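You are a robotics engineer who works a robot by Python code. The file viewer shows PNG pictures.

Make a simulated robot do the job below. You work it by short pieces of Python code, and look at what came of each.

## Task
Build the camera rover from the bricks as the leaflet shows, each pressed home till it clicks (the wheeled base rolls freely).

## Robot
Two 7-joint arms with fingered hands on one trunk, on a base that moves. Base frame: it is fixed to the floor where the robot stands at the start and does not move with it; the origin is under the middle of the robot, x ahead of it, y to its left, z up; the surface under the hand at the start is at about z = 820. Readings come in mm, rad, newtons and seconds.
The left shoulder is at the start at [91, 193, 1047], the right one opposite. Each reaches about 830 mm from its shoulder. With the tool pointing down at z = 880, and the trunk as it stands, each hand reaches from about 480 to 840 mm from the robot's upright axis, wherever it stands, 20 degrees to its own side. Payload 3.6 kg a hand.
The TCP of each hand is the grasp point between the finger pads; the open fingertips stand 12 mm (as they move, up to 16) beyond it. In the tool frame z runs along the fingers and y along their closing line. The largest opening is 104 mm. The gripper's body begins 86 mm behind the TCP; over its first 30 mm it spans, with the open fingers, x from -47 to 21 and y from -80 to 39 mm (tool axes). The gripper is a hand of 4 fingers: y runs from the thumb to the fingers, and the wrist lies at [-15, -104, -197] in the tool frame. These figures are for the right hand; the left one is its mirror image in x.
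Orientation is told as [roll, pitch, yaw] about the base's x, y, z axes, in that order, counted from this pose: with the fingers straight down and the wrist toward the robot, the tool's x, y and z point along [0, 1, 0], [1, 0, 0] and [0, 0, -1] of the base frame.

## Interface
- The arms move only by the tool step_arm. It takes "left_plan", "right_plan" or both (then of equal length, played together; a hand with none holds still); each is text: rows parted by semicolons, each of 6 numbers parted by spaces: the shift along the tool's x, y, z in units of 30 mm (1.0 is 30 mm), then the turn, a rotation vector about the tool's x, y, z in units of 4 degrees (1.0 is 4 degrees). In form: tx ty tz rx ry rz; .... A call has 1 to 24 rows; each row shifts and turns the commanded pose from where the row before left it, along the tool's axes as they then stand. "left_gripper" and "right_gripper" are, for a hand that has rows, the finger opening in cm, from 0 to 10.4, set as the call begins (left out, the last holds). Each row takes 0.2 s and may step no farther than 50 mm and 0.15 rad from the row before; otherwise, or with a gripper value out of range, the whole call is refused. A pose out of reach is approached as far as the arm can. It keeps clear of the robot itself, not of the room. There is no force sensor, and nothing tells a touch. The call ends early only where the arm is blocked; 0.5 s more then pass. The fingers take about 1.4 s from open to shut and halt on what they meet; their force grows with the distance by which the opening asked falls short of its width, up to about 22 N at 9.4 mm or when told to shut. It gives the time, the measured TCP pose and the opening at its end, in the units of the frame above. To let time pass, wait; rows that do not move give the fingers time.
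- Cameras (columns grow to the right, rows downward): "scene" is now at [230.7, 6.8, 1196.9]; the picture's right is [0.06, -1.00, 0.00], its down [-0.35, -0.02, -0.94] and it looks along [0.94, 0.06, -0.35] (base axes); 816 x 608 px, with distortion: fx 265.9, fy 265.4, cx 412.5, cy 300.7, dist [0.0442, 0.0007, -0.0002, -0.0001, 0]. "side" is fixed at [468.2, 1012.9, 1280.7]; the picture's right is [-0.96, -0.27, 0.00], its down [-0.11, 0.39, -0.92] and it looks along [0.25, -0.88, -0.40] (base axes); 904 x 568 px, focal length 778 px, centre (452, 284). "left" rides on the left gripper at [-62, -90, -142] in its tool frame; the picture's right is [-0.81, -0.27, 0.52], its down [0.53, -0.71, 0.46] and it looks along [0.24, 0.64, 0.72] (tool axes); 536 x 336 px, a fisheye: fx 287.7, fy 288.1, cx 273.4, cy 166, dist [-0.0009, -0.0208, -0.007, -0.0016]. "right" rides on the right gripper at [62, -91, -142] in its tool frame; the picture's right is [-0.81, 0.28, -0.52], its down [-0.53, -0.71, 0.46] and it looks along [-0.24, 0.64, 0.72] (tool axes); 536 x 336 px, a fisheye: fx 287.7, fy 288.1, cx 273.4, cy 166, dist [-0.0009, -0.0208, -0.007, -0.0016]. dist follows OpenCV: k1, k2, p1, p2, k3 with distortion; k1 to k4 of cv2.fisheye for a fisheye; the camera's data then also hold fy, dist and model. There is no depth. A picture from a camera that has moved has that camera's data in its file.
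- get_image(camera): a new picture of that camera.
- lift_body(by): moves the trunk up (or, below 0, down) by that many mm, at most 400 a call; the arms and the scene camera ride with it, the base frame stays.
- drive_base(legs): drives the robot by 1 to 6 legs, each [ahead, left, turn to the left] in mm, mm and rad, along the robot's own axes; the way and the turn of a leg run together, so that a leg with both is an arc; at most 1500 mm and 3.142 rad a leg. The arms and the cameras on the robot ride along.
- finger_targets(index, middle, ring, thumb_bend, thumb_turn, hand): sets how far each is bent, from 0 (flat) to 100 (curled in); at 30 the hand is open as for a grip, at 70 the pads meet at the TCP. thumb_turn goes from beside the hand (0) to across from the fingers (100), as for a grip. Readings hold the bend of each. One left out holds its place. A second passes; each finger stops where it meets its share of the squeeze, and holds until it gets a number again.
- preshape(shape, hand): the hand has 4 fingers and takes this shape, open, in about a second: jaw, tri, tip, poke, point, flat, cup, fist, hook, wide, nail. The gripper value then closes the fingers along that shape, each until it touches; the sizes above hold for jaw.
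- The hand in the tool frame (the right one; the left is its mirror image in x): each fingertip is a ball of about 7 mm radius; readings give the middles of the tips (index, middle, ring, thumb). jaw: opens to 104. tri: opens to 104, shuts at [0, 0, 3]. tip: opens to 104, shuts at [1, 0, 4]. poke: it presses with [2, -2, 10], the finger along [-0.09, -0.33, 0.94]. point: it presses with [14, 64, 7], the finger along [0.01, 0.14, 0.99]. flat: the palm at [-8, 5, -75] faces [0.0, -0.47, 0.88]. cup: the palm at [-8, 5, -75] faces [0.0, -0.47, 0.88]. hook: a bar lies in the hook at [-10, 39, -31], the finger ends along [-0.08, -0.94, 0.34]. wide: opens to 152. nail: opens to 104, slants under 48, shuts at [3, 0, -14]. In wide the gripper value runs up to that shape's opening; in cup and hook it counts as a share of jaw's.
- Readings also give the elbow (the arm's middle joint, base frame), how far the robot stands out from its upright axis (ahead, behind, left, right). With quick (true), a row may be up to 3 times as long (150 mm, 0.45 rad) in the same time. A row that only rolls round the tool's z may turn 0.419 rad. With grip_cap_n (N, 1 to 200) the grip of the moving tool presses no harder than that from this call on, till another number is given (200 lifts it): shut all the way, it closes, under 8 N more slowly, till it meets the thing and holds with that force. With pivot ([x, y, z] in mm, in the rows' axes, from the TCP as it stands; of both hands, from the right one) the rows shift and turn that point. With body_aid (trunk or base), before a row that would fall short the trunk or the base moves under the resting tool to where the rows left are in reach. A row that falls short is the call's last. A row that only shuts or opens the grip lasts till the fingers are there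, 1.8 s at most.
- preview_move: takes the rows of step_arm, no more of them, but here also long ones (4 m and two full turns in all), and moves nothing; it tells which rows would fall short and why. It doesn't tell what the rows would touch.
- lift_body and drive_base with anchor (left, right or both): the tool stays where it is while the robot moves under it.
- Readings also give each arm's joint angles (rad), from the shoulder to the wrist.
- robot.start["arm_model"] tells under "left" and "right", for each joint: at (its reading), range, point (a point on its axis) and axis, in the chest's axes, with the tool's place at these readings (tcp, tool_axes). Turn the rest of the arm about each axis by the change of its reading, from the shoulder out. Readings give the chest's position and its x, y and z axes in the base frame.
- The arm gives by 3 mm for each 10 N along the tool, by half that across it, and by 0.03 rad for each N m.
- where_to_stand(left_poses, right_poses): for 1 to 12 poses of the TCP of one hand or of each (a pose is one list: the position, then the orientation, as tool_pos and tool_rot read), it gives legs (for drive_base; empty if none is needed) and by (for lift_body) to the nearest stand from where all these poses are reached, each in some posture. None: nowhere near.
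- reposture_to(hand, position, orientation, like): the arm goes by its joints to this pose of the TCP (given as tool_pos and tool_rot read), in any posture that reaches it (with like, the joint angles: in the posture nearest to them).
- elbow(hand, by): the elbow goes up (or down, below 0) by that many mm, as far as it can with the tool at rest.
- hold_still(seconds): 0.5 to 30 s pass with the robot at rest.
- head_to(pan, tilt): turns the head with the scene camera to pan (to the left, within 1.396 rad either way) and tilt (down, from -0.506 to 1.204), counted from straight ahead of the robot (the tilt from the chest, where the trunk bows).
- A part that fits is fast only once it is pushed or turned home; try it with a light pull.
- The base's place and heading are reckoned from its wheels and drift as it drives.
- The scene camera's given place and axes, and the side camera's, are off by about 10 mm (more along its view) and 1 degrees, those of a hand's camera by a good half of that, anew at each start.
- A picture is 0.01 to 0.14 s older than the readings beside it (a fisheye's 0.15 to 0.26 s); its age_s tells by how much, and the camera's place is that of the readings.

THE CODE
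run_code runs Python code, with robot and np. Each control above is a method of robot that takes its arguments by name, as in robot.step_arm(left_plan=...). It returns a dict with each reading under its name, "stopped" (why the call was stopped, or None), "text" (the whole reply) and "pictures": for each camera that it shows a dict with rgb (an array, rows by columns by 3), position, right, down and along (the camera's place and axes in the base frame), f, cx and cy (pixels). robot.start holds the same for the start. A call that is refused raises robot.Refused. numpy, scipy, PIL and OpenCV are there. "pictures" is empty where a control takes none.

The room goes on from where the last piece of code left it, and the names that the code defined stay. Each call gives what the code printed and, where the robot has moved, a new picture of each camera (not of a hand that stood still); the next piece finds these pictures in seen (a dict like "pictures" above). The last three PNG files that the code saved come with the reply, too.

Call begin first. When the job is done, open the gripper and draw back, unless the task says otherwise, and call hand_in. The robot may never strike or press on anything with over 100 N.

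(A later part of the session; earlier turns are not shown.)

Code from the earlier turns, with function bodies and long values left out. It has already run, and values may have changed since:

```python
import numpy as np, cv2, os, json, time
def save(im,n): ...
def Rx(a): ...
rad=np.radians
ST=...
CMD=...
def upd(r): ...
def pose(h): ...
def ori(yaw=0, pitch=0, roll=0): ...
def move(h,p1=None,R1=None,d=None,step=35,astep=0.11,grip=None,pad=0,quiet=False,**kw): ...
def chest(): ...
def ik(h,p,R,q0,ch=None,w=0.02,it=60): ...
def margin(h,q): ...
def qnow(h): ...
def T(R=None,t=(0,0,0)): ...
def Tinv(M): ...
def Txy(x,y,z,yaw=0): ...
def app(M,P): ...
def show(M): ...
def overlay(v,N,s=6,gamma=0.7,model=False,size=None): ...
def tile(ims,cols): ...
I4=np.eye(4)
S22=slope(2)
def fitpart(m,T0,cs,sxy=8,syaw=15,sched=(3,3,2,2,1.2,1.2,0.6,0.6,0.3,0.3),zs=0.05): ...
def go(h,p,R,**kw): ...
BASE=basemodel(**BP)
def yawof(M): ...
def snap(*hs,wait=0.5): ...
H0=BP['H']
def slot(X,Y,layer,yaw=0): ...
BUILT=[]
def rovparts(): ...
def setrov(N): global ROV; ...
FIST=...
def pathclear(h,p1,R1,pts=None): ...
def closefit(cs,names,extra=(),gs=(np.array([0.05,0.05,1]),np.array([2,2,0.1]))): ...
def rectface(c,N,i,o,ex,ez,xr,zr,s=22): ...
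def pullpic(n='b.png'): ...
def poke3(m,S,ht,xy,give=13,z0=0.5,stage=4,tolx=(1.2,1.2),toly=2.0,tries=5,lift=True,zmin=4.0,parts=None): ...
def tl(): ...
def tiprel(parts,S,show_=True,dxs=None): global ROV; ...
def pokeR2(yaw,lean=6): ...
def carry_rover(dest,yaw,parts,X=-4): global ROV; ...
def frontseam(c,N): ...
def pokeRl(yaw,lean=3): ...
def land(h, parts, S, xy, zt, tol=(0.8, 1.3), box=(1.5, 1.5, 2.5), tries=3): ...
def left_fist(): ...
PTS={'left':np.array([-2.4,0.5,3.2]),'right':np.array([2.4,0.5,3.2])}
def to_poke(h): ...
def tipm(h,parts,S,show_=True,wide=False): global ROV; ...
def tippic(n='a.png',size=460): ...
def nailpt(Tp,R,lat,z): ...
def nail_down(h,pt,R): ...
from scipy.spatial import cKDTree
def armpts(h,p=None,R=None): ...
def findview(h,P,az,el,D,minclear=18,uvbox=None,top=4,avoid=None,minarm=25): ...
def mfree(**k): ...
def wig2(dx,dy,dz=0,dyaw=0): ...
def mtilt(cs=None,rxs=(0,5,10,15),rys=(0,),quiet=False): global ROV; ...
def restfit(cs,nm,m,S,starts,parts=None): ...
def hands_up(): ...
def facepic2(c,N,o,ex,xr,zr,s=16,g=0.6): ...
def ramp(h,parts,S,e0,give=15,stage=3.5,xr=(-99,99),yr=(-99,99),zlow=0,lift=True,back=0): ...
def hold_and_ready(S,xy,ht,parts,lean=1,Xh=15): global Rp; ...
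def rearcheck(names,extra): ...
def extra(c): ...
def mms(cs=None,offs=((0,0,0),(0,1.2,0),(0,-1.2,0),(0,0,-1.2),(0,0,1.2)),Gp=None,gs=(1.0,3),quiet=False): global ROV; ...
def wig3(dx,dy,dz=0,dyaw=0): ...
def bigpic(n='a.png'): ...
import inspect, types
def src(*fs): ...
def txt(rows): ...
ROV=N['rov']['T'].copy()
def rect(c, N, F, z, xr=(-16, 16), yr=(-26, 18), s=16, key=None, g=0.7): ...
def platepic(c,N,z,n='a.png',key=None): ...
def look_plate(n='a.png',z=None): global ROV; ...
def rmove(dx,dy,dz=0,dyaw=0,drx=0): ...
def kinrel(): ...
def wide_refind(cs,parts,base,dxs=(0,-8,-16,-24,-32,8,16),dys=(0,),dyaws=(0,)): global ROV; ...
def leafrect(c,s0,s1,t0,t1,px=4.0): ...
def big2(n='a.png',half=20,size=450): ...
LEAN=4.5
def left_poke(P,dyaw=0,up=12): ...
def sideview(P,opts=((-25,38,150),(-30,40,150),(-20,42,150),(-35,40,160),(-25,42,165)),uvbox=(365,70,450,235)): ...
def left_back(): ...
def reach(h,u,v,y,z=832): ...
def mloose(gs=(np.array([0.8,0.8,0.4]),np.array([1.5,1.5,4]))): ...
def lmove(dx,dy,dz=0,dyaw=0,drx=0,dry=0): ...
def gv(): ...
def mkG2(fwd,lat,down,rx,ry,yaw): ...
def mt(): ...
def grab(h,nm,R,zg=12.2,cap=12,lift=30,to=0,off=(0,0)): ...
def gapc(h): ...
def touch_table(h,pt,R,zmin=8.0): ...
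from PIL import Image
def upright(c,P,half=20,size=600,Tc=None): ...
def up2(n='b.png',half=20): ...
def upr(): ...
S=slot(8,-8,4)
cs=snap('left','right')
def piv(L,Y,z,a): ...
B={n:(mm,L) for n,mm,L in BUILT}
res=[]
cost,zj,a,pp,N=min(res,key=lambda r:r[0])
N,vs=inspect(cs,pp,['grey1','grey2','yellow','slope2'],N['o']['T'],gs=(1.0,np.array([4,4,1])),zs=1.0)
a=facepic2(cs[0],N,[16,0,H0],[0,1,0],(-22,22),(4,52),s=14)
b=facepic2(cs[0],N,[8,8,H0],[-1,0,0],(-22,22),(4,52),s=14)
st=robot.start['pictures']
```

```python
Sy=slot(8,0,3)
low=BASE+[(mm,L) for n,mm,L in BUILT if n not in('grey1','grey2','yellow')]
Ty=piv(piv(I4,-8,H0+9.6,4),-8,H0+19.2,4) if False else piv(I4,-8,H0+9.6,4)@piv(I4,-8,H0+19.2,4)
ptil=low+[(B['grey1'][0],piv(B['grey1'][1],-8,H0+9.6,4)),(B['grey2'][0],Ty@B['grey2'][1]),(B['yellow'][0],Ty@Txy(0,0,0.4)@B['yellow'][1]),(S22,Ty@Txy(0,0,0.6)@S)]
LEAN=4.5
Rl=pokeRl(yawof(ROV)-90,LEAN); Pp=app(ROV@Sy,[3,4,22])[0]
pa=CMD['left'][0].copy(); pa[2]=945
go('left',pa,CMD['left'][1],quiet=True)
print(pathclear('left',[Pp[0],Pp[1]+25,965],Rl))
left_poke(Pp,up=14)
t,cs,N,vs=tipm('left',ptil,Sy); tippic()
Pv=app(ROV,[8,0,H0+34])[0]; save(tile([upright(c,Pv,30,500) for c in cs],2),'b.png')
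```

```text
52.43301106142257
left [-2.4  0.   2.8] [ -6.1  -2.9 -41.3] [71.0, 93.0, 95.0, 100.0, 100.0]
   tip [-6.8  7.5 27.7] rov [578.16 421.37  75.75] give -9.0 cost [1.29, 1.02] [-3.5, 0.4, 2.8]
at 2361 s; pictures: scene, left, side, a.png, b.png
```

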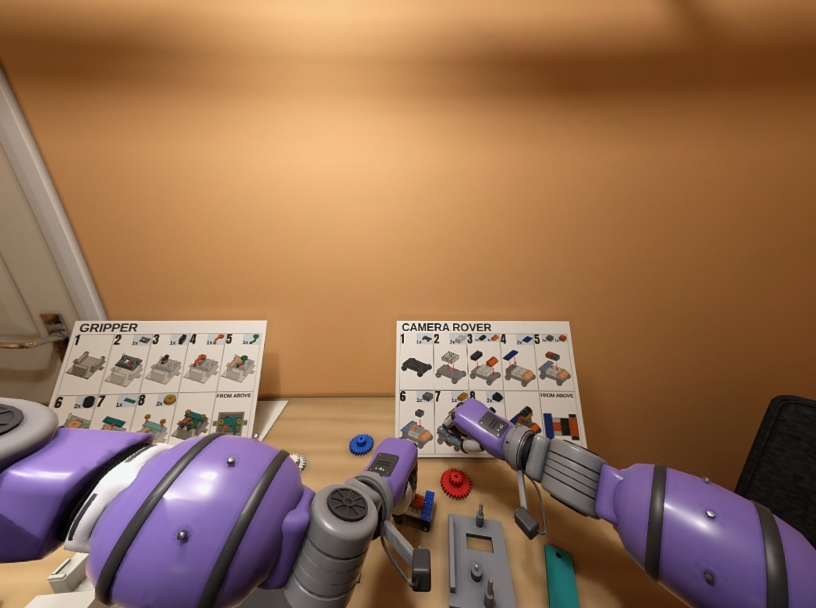

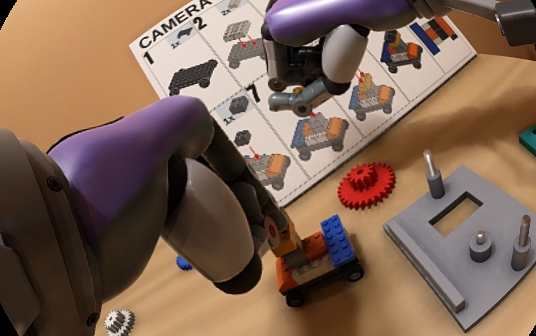

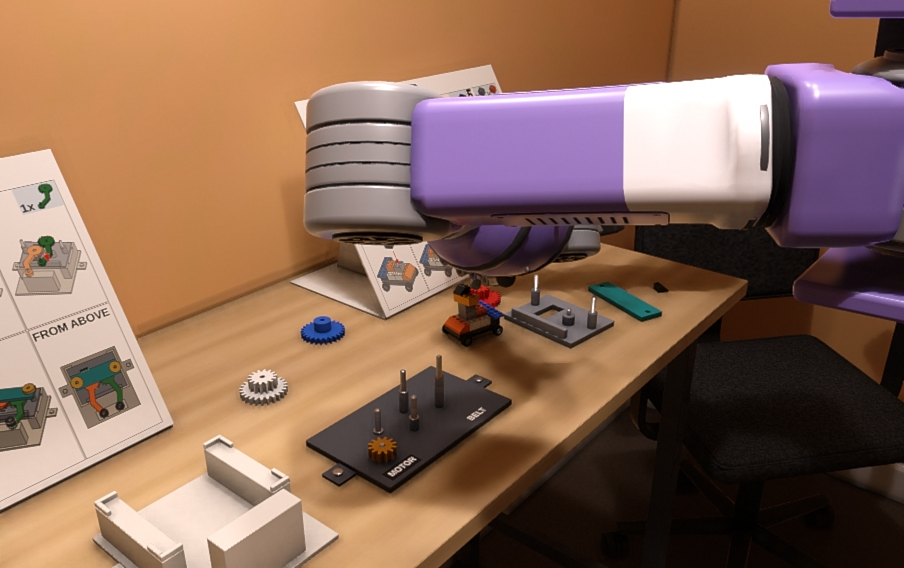

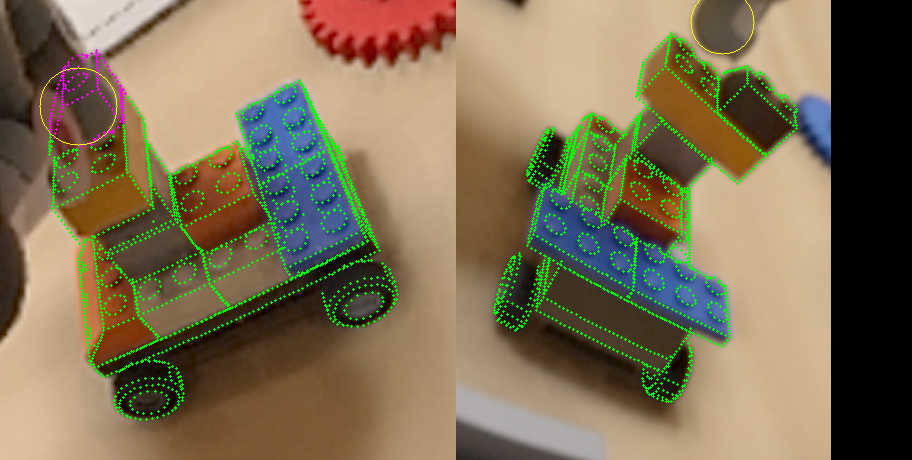

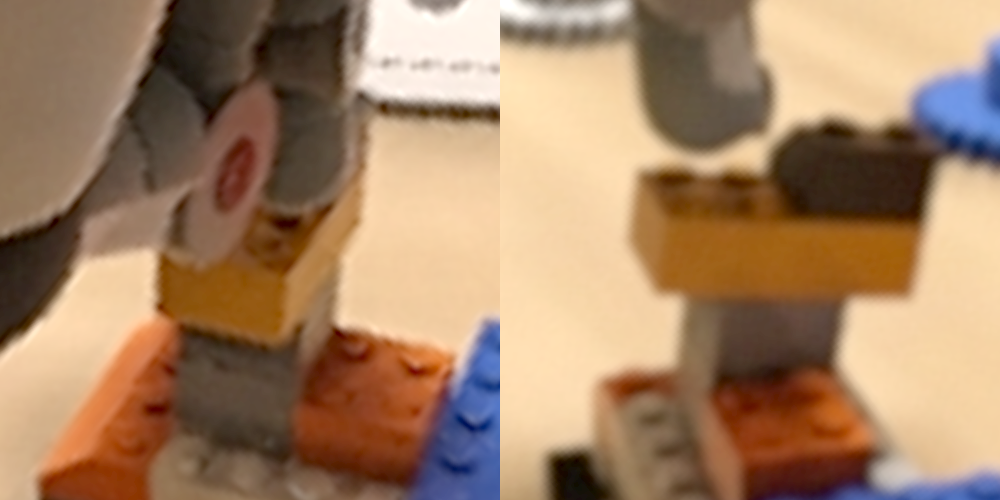

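```python
el=land('left',ptil,Sy,(0.0,3.8),19.4,tol=(0.8,0.9),box=(1.8,1.8,2.0)); print(el)
t,cs,N,vs=tipm('left',ptil,Sy); tippic()
save(tile([upright(c,Pv,30,500) for c in cs],2),'b.png')
```

```text
hover [-0.3  3.3 22.2] touch [-0.4  4.1 19.7] give -0.8 [-2.9, -1.3, 2.8]
-6.0
   tip [-0.8  4.5 19.6] rov [578.21 421.54  76.09] give -7.0 cost [1.33, 1.09] [-1.6, 0.3, 3.4]
at 2366 s; pictures: scene, left, side, a.png, b.png
```

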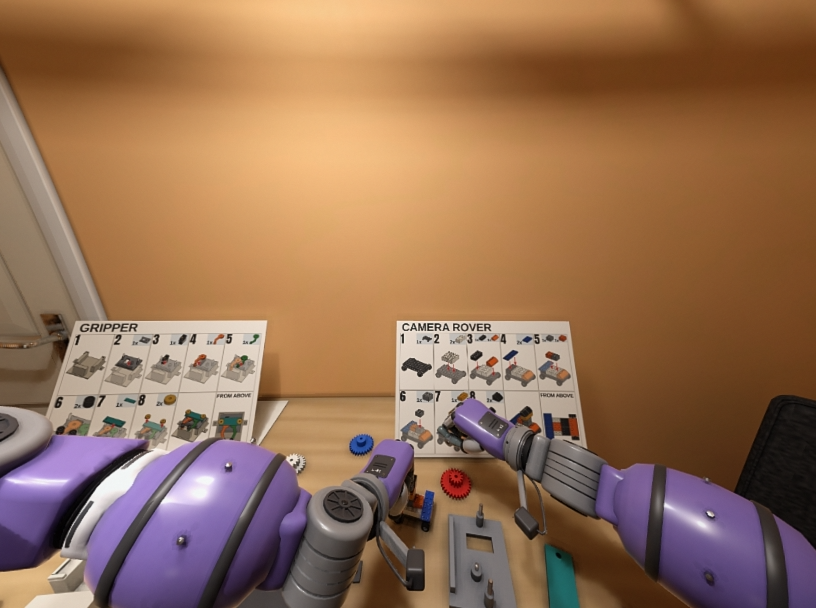

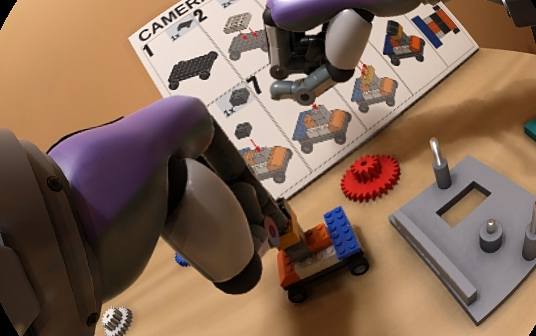

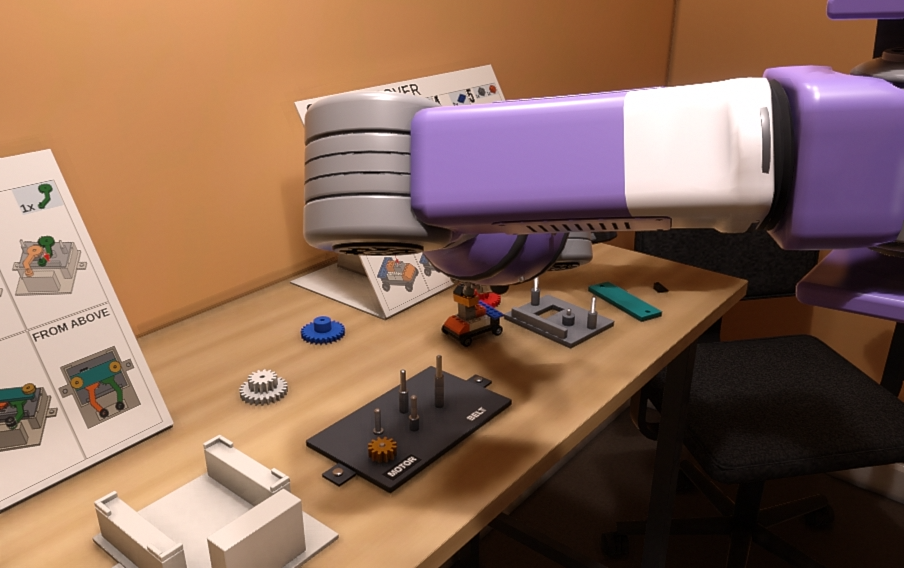

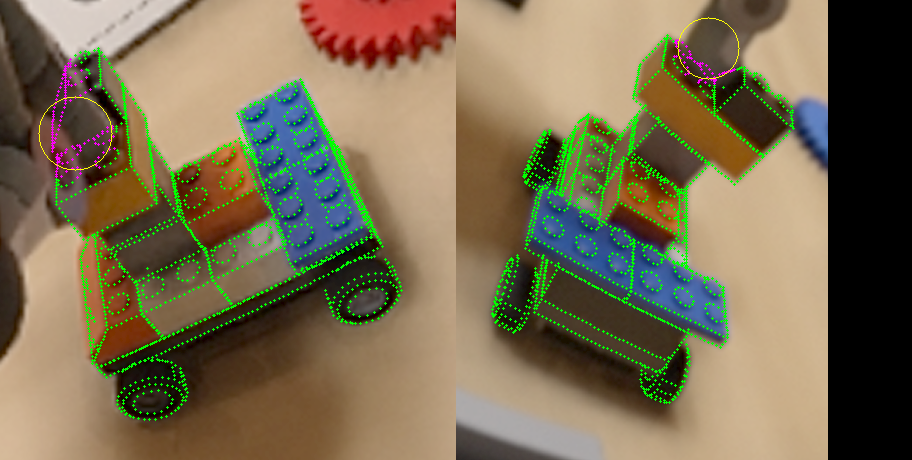

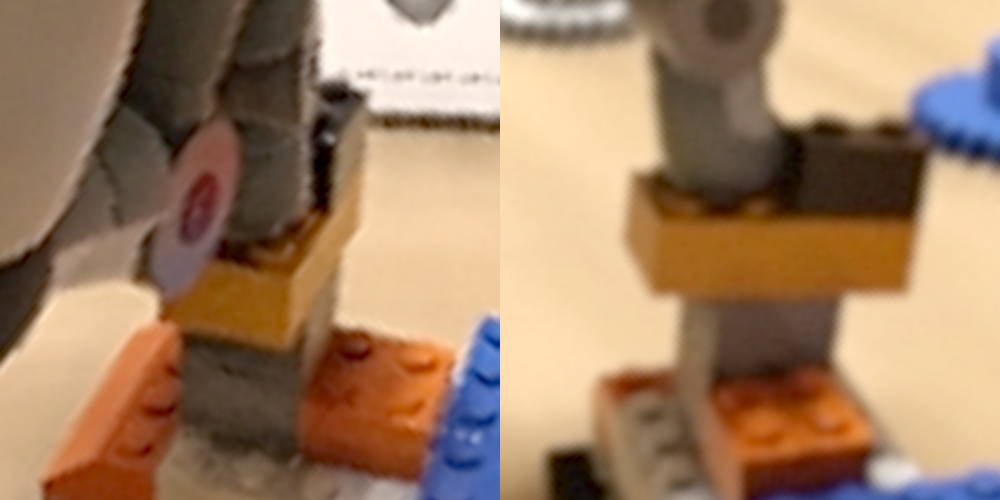

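```python
def headparts(a,dz=0.0,slope=True):
    T1=piv(I4,-8 if a>0 else 8,H0+9.6,a/2); Ty=T1@piv(I4,-8 if a>0 else 8,H0+19.2,a/2)
    return low+[(B['grey1'][0],T1@B['grey1'][1]),(B['grey2'][0],Ty@B['grey2'][1]),(B['yellow'][0],Ty@Txy(0,0,dz)@B['yellow'][1])]+[(S22,Ty@Txy(0,0,dz+z_)@L_) for L_,z_ in TOPS]
TOPS=[(slot(8,-8,4),0.2)]
def tiltscan(cs,As=(-4,-2,0,2,4,6,8)):
    r=[fitpart(headparts(a),ROV,cs,sxy=4,syaw=4,sched=(2,1.2,0.6))[2] for a in As]; k=int(np.argmin(r))
    a=As[k]
    if 0<k<len(As)-1: a=a+0.5*(r[k-1]-r[k+1])/(r[k-1]-2*r[k]+r[k+1])*(As[1]-As[0])
    return round(float(a),1),np.round(r,2)
def pstep(h,S,e0,dz,dy=0,dx=0,a=0,As=None):
    move(h,d=ROV[:3,:3]@[dx,dy,-dz],step=1.5,quiet=True)
    t,cs,N,vs=tipm(h,headparts(a),S,False); cur=(pose(h)[0]-CMD[h][0])[2]-e0
    ta=tiltscan(cs,As) if As else None
    print('   ~%d N tip'%(cur/0.3),t.round(1),'rov',show(ROV)[[0,1,5]],ST[h+'_fingertips'][0],'tilt',ta)
    IM.append(upright(cs[1],app(ROV,[8,0,H0+34])[0],28,400)); return t,cur,cs
IM=[]
t,cur,cs=pstep('left',Sy,-6.5,3,0.8,a=7,As=(2,4,6,8,10))
t,cur,cs=pstep('left',Sy,-6.5,3,1.0,a=6,As=(2,4,6,8,10))
save(tile(IM,3),'b.png')
```

```text
~8 N tip [-0.4  3.8 18.7] rov [578.27 420.72  75.86] [-1.6, 0.3, 3.4] tilt (8.7, array([1.35, 1.32, 1.28, 1.25, 1.26]))
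   ~12 N tip [ 0.6  4.5 17.6] rov [577.59 420.21  76.32] [-3.5, -1.7, 2.7] tilt (3.2, array([1.29, 1.29, 1.31, 1.34, 1.36]))
at 2369 s; pictures: scene, side, b.png
```

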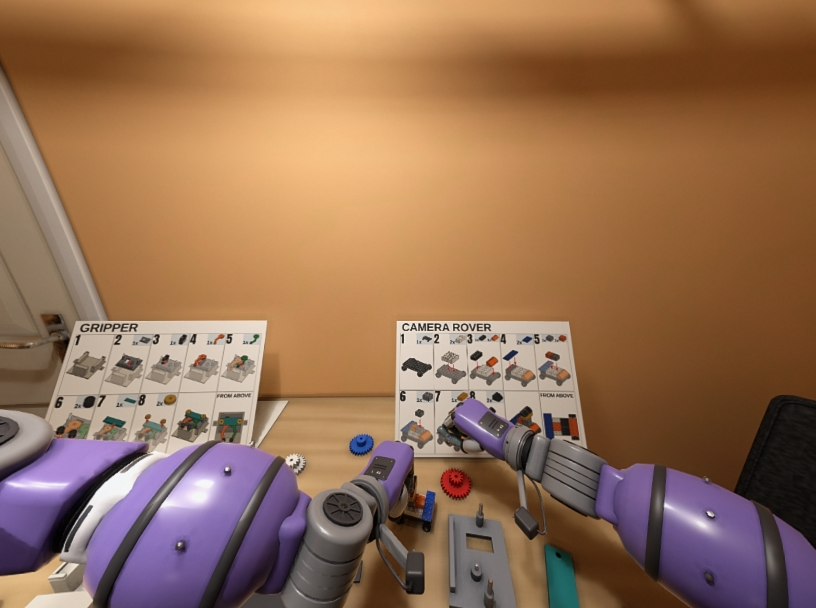

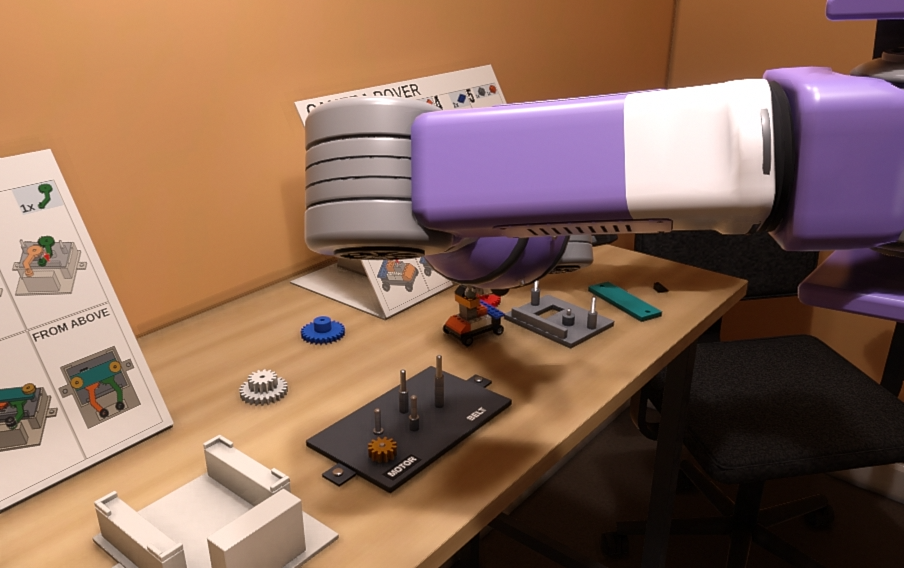

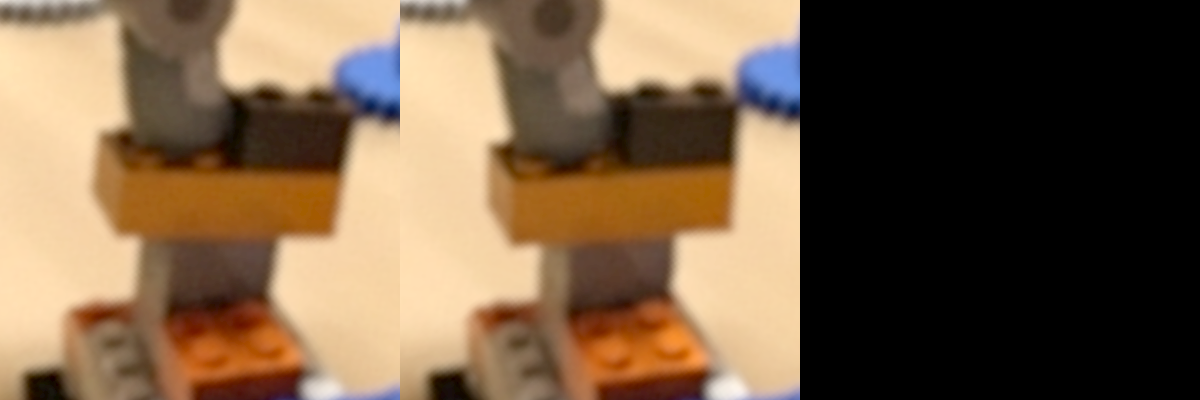

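```python
As=(-4,-2,0,2,4)
for dy in (0.6,0.3):
    t,cur,cs=pstep('left',Sy,-6.5,3,dy,a=2,As=As)
    if t[2]<15.3 or abs(t[0])>2.5: break
save(tile(IM,3),'b.png')
```

```text
~27 N tip [ 0.1  6.6 17.5] rov [577.25 419.7   75.89] [-2.1, 1.7, 3.3] tilt (4.0, array([1.35, 1.35, 1.34, 1.3 , 1.29]))
   ~30 N tip [-0.1  5.8 16.8] rov [576.71 420.07  76.38] [-1.3, -1.5, 2.6] tilt (-0.8, array([1.27, 1.25, 1.25, 1.26, 1.31]))
at 2373 s; pictures: scene, side, b.png
```

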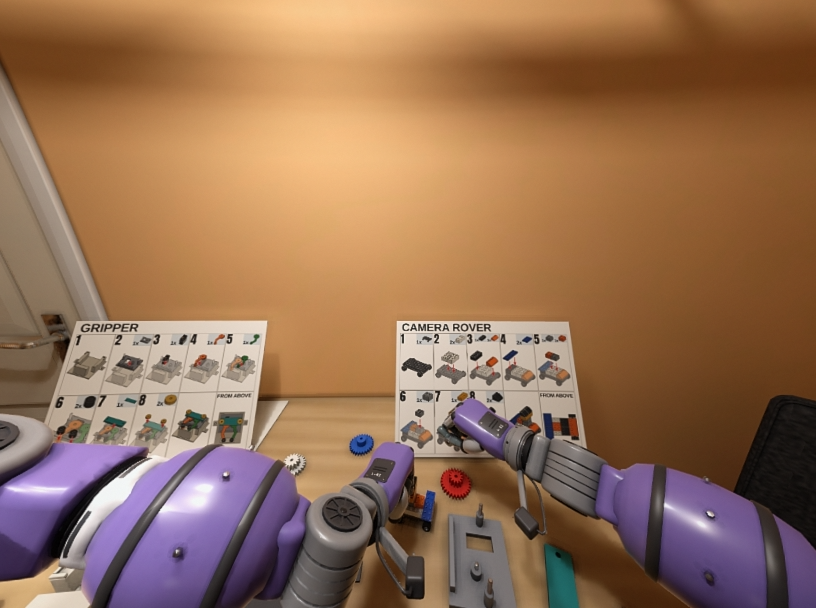

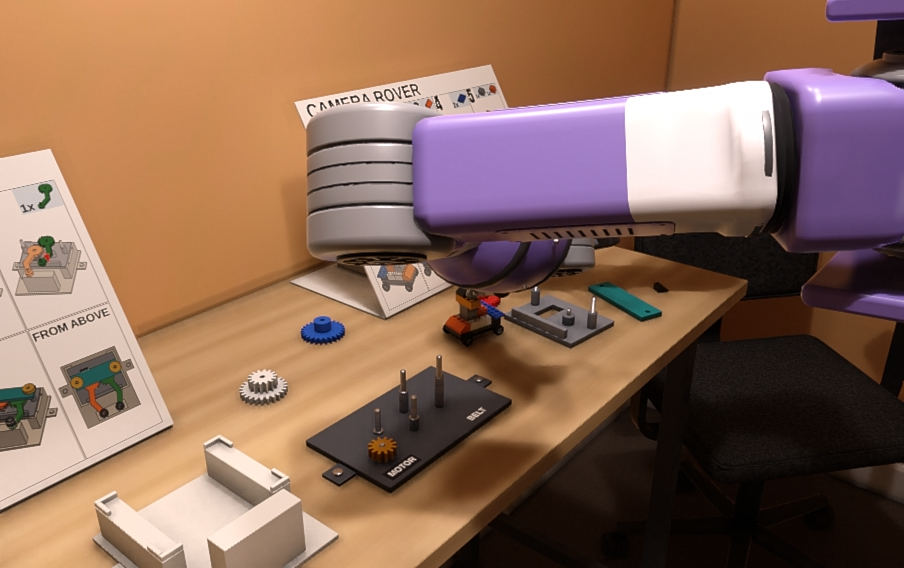

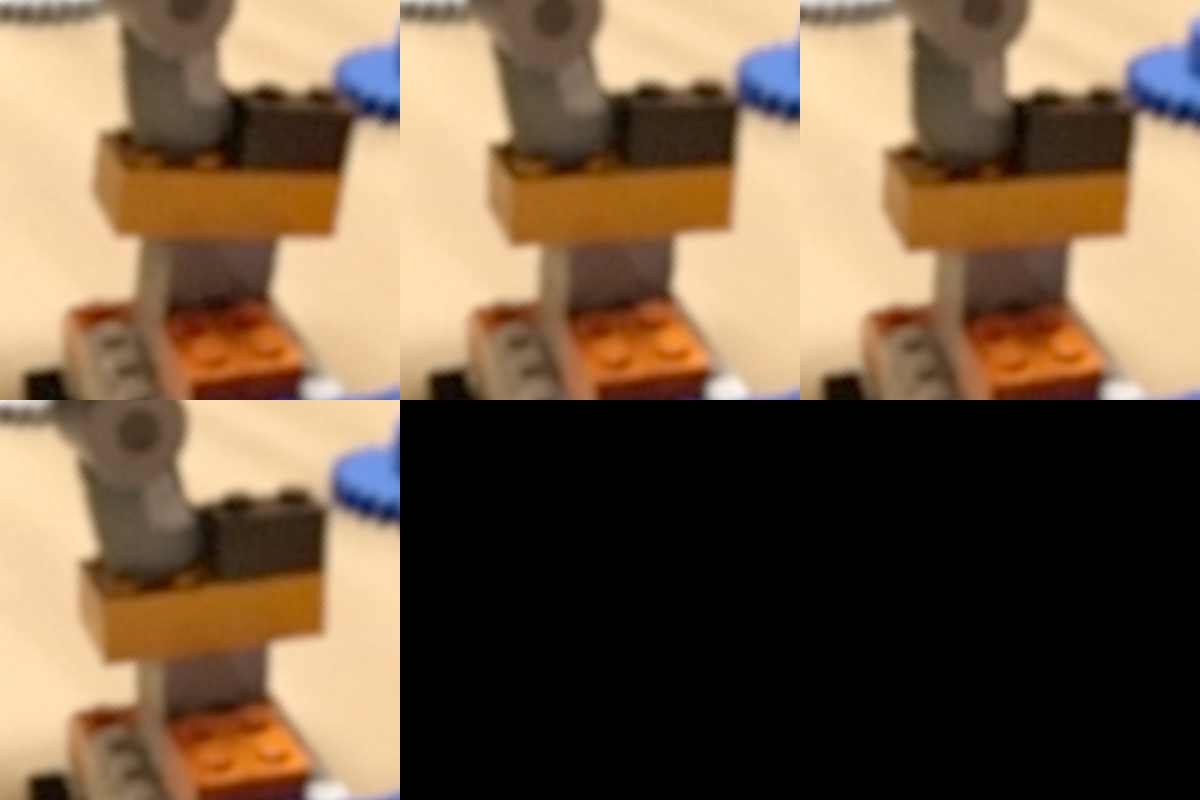

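```python
t,cur,cs=pstep('left',Sy,-6.5,2.5,-0.4,a=0,As=As)
move('left',d=[0,0,max(cur,0)+1],step=2,quiet=True); move('left',d=[0,0,22],step=5,quiet=True)
t,cs,N,vs=tipm('left',headparts(0),Sy); print(tiltscan(cs,As)); IM.append(upright(cs[1],app(ROV,[8,0,H0+34])[0],28,400))
pp=BUILT+[('slope2',S22,S)]
N,vs=inspect(cs,pp,['grey1','grey2','yellow','slope2'],N['o']['T'],gs=(0.7,np.array([3,3,1])),zs=1.0)
save(tile(IM,3),'b.png')
```

```text
~37 N tip [-0.3  7.2 16.7] rov [576.83 419.67  76.12] [-1.2, 0.1, 3.1] tilt (-0.6, array([1.25, 1.24, 1.23, 1.25, 1.29]))
   tip [-0.8  6.5 38.8] rov [577.21 420.91  76.14] give -7.4 cost [1.28, 1.1] [-1.8, 0.0, 2.9]
(-0.6, array([1.23, 1.2 , 1.19, 1.22, 1.28]))
grey1 [ 0.27 -0.32 -0.08  1.11 -0.04 -0.17] sd [0.37 0.35 0.46 2.42 2.54 0.97]
grey2 [ 0.1   0.89  0.32  4.57 -0.54  0.32] sd [0.26 0.19 0.3  1.32 1.85 0.85]
yellow [-0.23  0.08  0.98 -0.59  2.81  0.51] sd [0.12 0.11 0.1  0.39 0.57 0.4 ]
slope2 [ 0.46  0.21  0.51  1.53 -0.89 -0.4 ] sd [0.14 0.13 0.13 0.68 0.77 0.58]
at 2378 s; pictures: scene, left, side, b.png
```

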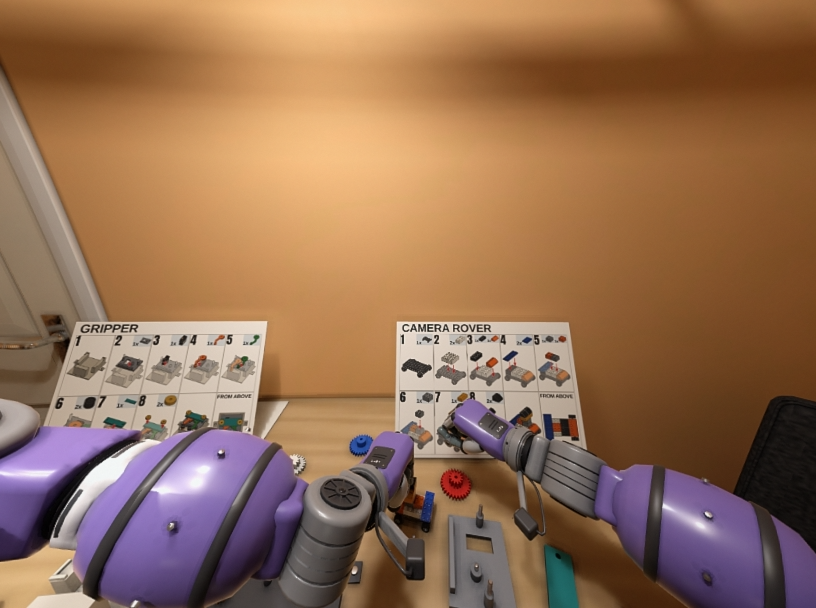

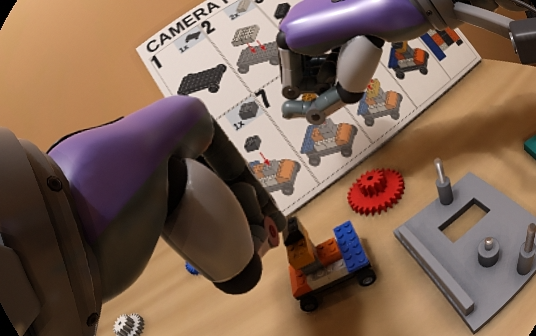

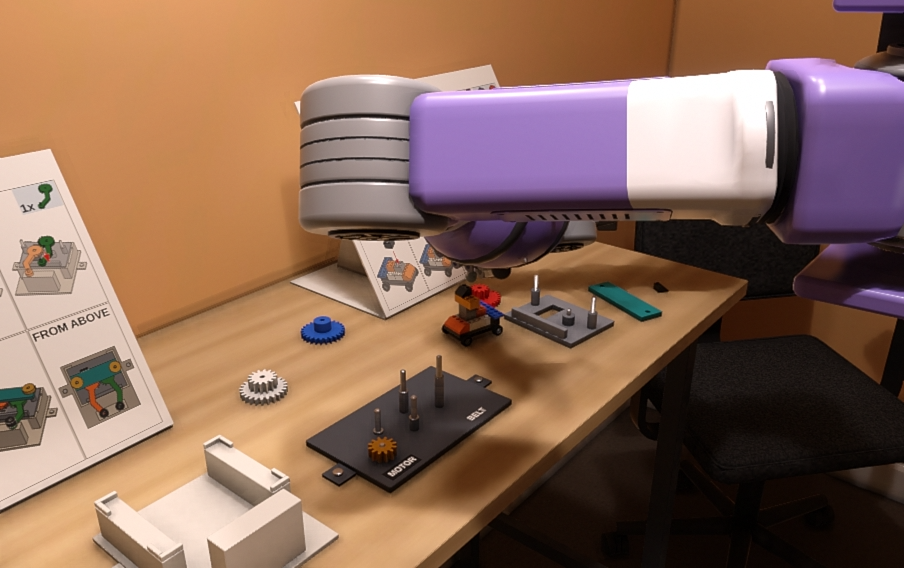

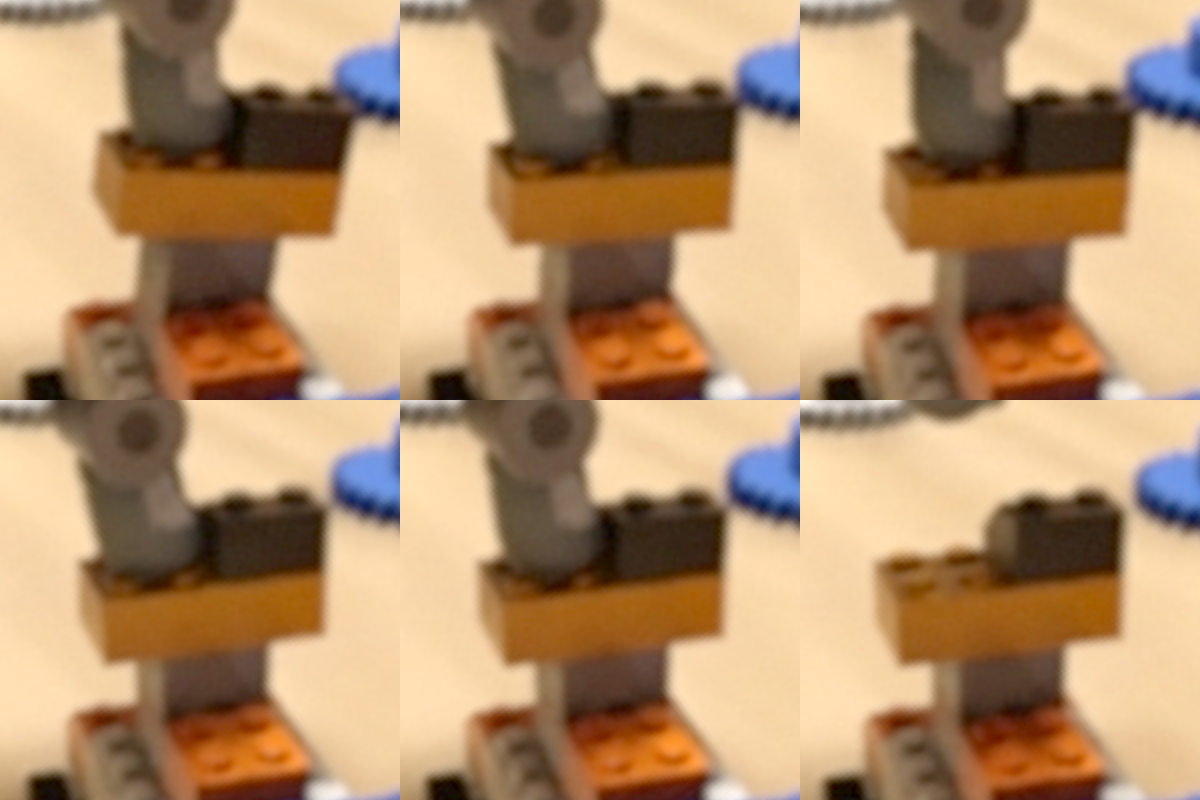

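```python
BUILT.append(('slope2',S22,slot(8,-8,4)))
left_fist()
Pv=app(ROV,[8,0,H0+30])[0]
c=sideview(Pv,opts=((-30,25,160),(-30,30,160),(-35,32,160),(-25,35,160),(-30,40,150),(-35,40,160)))
N,vs=closefit([c],['grey1','grey2','yellow','slope2'])
save(upright(c,Pv,30,900),'b.png')
```

```text
-30 25 160 {'clear': 39, 'hand': 69, 'ypr': (-46, -40, 34), 'uv': [449.0, 155.0], 'mg': 0.39, 'arm': 57, 'p': [637.0, 504.0, 928.0]}
grey1 [ 0.01  0.   -3.79 -5.16 -1.32  0.05] sd [0.05 0.05 0.28 1.25 0.7  0.1 ]
grey2 [-0.03  0.    2.75  1.48  1.52  0.05] sd [0.05 0.05 0.28 1.81 0.85 0.1 ]
yellow [-0.02 -0.    0.15  0.02  0.39  0.01] sd [0.04 0.05 0.07 0.29 0.26 0.09]
slope2 [ 0.15 -0.04  0.43 -0.77  1.77 -0.06] sd [0.04 0.05 0.08 0.48 0.52 0.1 ]
at 2383 s; pictures: scene, left, side, b.png
```

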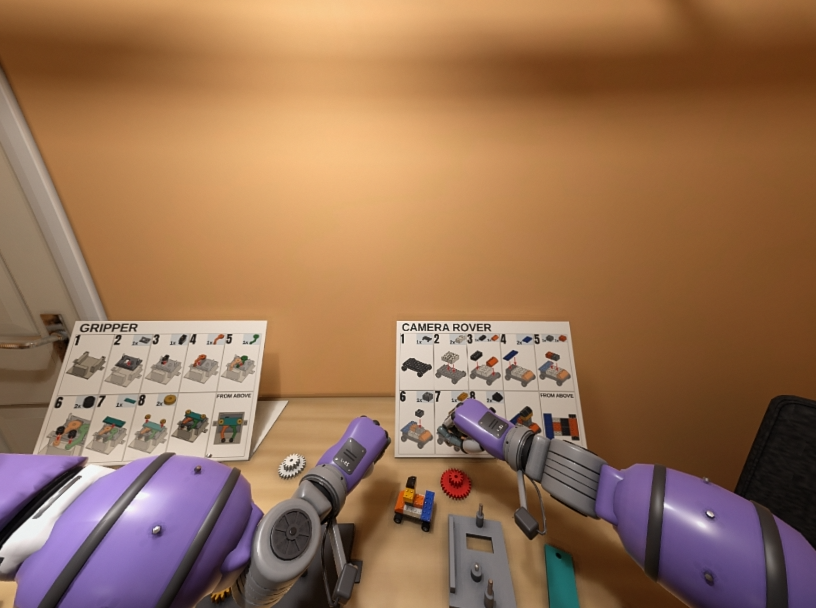

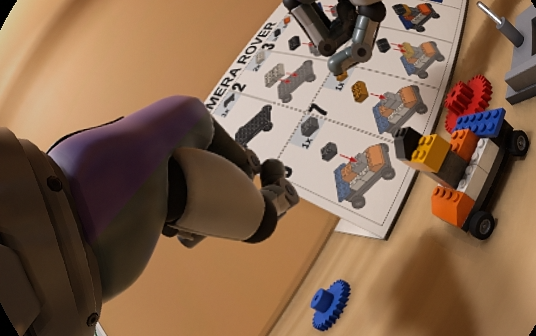

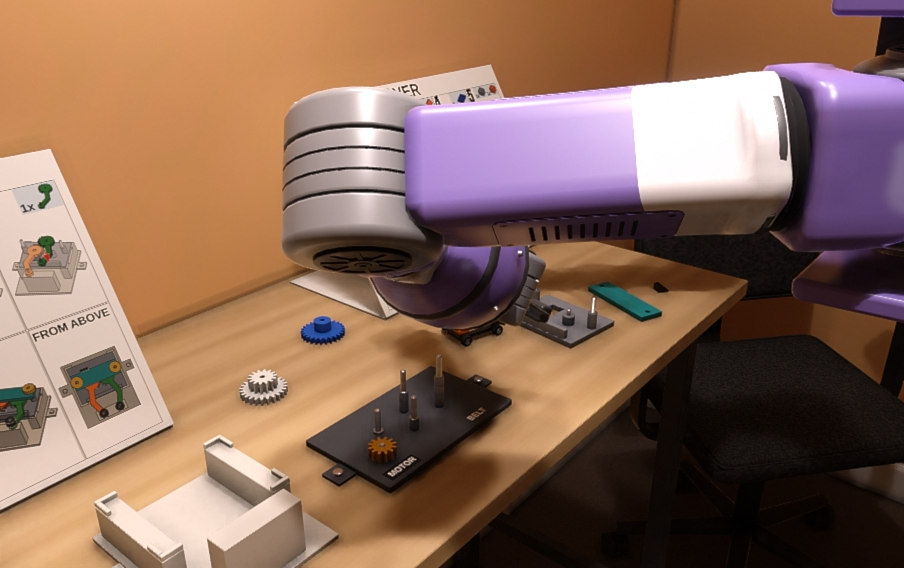

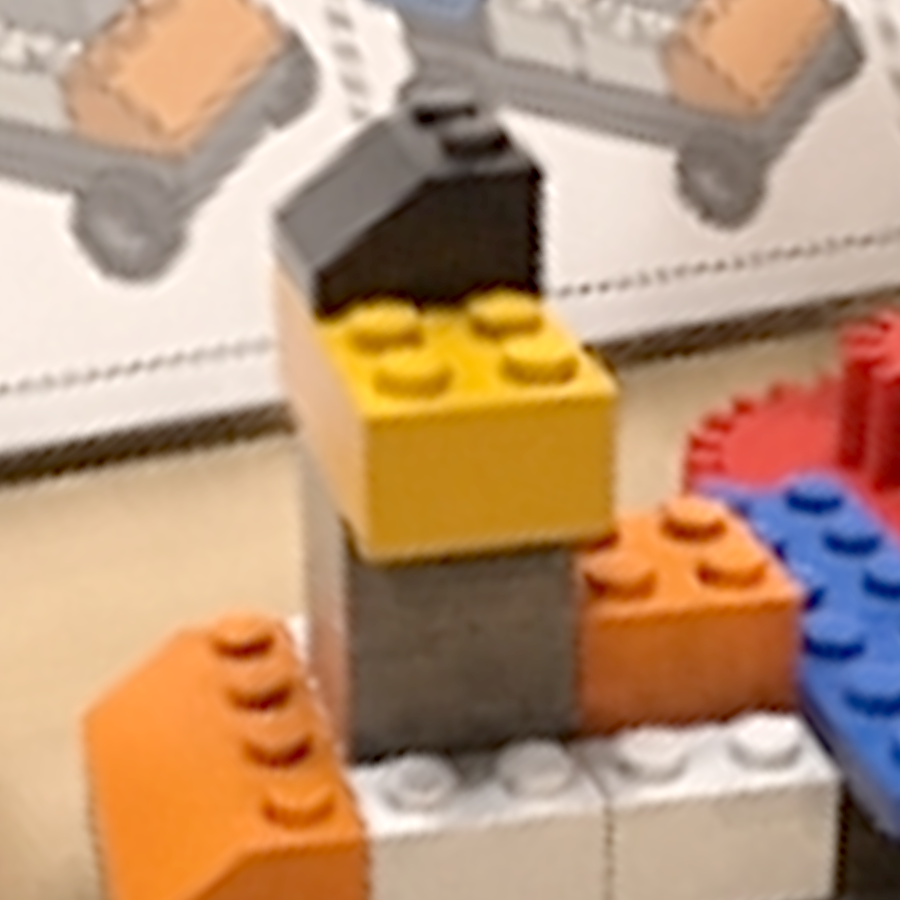

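```python
setrov(N); print(show(ROV))
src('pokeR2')
move('left',d=[0,0,30],step=10,quiet=True); go('left',[640,680,985],ori(-25,-15),quiet=True,astep=0.09)
move('right',d=[-10,0,45],step=10,quiet=True)
Rp=pokeR2(yawof(ROV),1); tw=app(ROV,[-22,0,H0+36])[0]
p1=tw+[-10,-35,60]-Rp@PTS['right']; print(pathclear('right',p1,Rp))
go('right',p1,Rp,quiet=True,astep=0.09); to_poke('right')
go('right',tw+[0,0,15]-Rp@PTS['right'],Rp,step=12,quiet=True)
cs=snap('right'); N,vs,cost=fitpart(rovparts(),ROV,cs,sxy=5,syaw=4,sched=(4,3,2,1.2)); print(app(Tinv(N['o']['T'])@N['right']['T'],PTS['right'])[0]-[0,0,H0],show(N['o']['T']),cost)
```

```text
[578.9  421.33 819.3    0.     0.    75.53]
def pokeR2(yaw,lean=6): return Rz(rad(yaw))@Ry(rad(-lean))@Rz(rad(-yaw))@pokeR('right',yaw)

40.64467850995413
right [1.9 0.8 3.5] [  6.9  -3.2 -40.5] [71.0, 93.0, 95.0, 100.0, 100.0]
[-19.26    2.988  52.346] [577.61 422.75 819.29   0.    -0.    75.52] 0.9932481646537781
at 2396 s; pictures: scene, right, left, side
```

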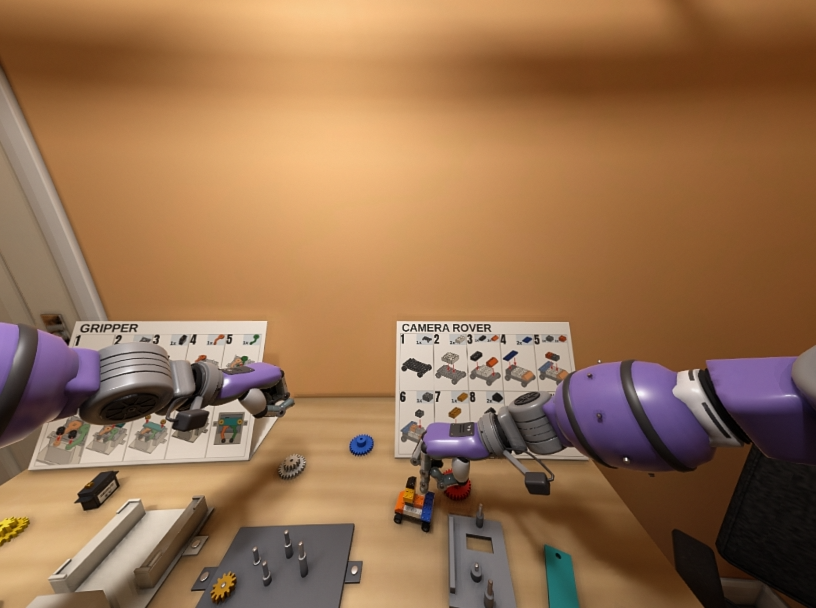

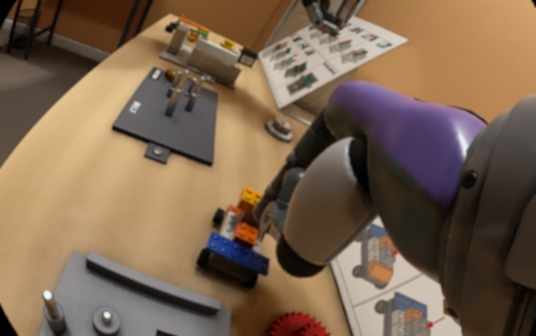

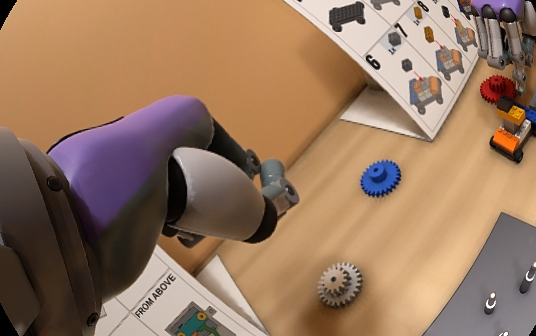

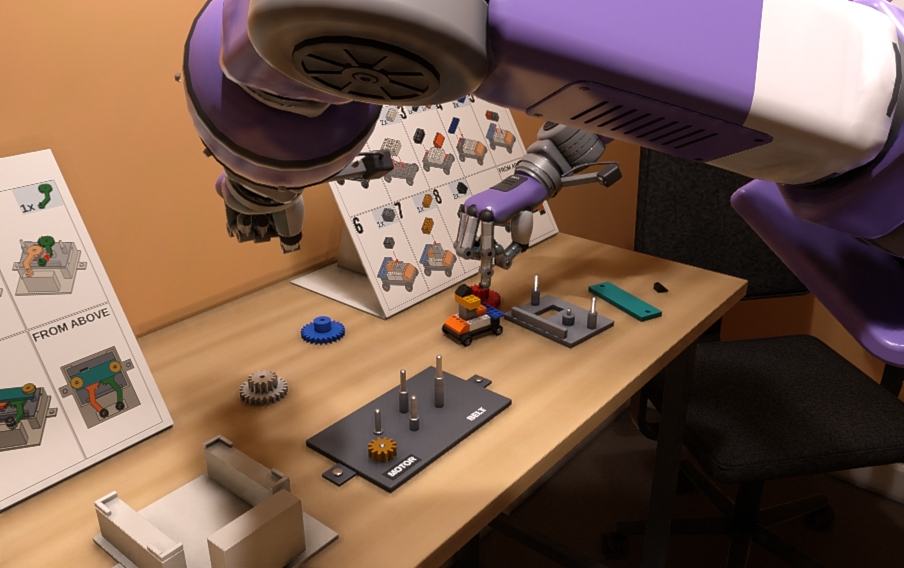

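```python
fw=ROV[:3,0].copy()
move('right',d=[0,0,-14.5],step=4,quiet=True)
move('right',d=fw*9,step=3,quiet=True); move('right',d=fw*60,step=3,quiet=True)
cs=snap('right','left'); N,vs=wide_refind(cs[:1],rovparts(),ROV@Txy(57,0,0),dxs=(0,6,-6,12))
print(app(Tinv(N['o']['T'])@N['right']['T'],PTS['right'])[0]-[0,0,H0])
```

```text
rover [592.25 478.9  818.93   0.    -0.    75.77] [1.05, 1.05, 1.05, 1.88]
[-8.59   3.337 34.918]
at 2403 s; pictures: scene, right, side
```

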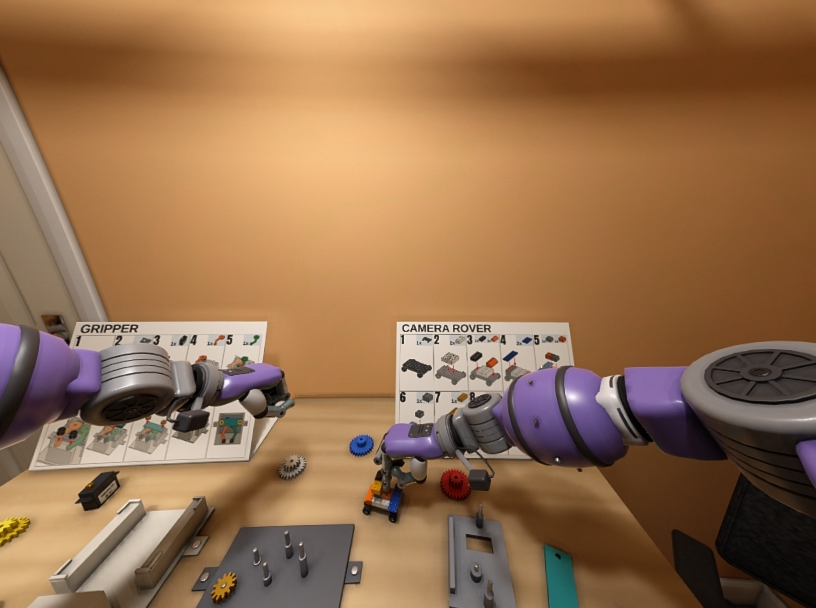

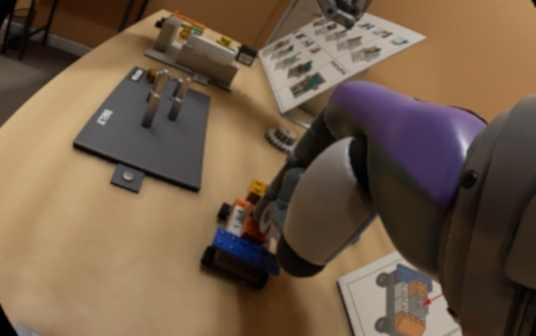

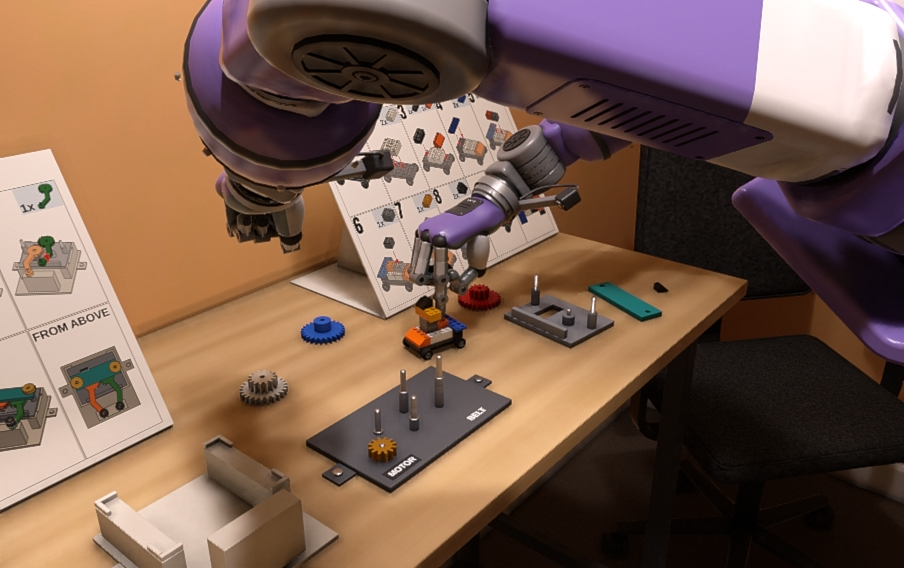

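```python
move('right',d=fw*45+[0,0,1],step=3,quiet=True); move('right',d=fw*42+[0,0,1],step=3,quiet=True)
move('right',d=-fw*10,step=5,quiet=True); move('right',d=-fw*10+[0,0,45],step=8,quiet=True)
cs=snap('right','left'); N,vs=wide_refind(cs,rovparts(),ROV@Txy(87,0,0),dxs=(0,6,-6))
go('right',[590,430,965],ori(65,-20),quiet=True); upd(robot.preshape(shape='fist',hand='right'))
Pv=app(ROV,[12,-4,H0+40])[0]
for az,el_,D in ((-95,15,140),(-85,15,140),(-75,15,140),(-85,22,140),(-75,22,140),(-65,20,140)):
    r=findview('left',Pv,az,el_,D,top=1,uvbox=(365,70,470,235)); print(az,el_,D,[x[2] for x in r])
```

```text
rover [614.05 561.69 818.61   0.     0.    75.46] [1.12, 1.13, 1.12]
-95 15 140 []
-85 15 140 []
-75 15 140 []
-85 22 140 [{'clear': 18, 'hand': 140, 'ypr': (-78, -40, 22), 'uv': [468.0, 101.0], 'mg': 0.03, 'arm': 33, 'p': [750.0, 586.0, 903.0]}]
-75 22 140 [{'clear': 24, 'hand': 133, 'ypr': (-78, -34, 34), 'uv': [446.0, 74.0], 'mg': 0.42, 'arm': 74, 'p': [744.0, 604.0, 910.0]}]
-65 20 140 [{'clear': 31, 'hand': 127, 'ypr': (-78, -40, 40), 'uv': [454.0, 108.0], 'mg': 1.08, 'arm': 74, 'p': [729.0, 608.0, 929.0]}]
at 2415 s; pictures: scene, right, side
```

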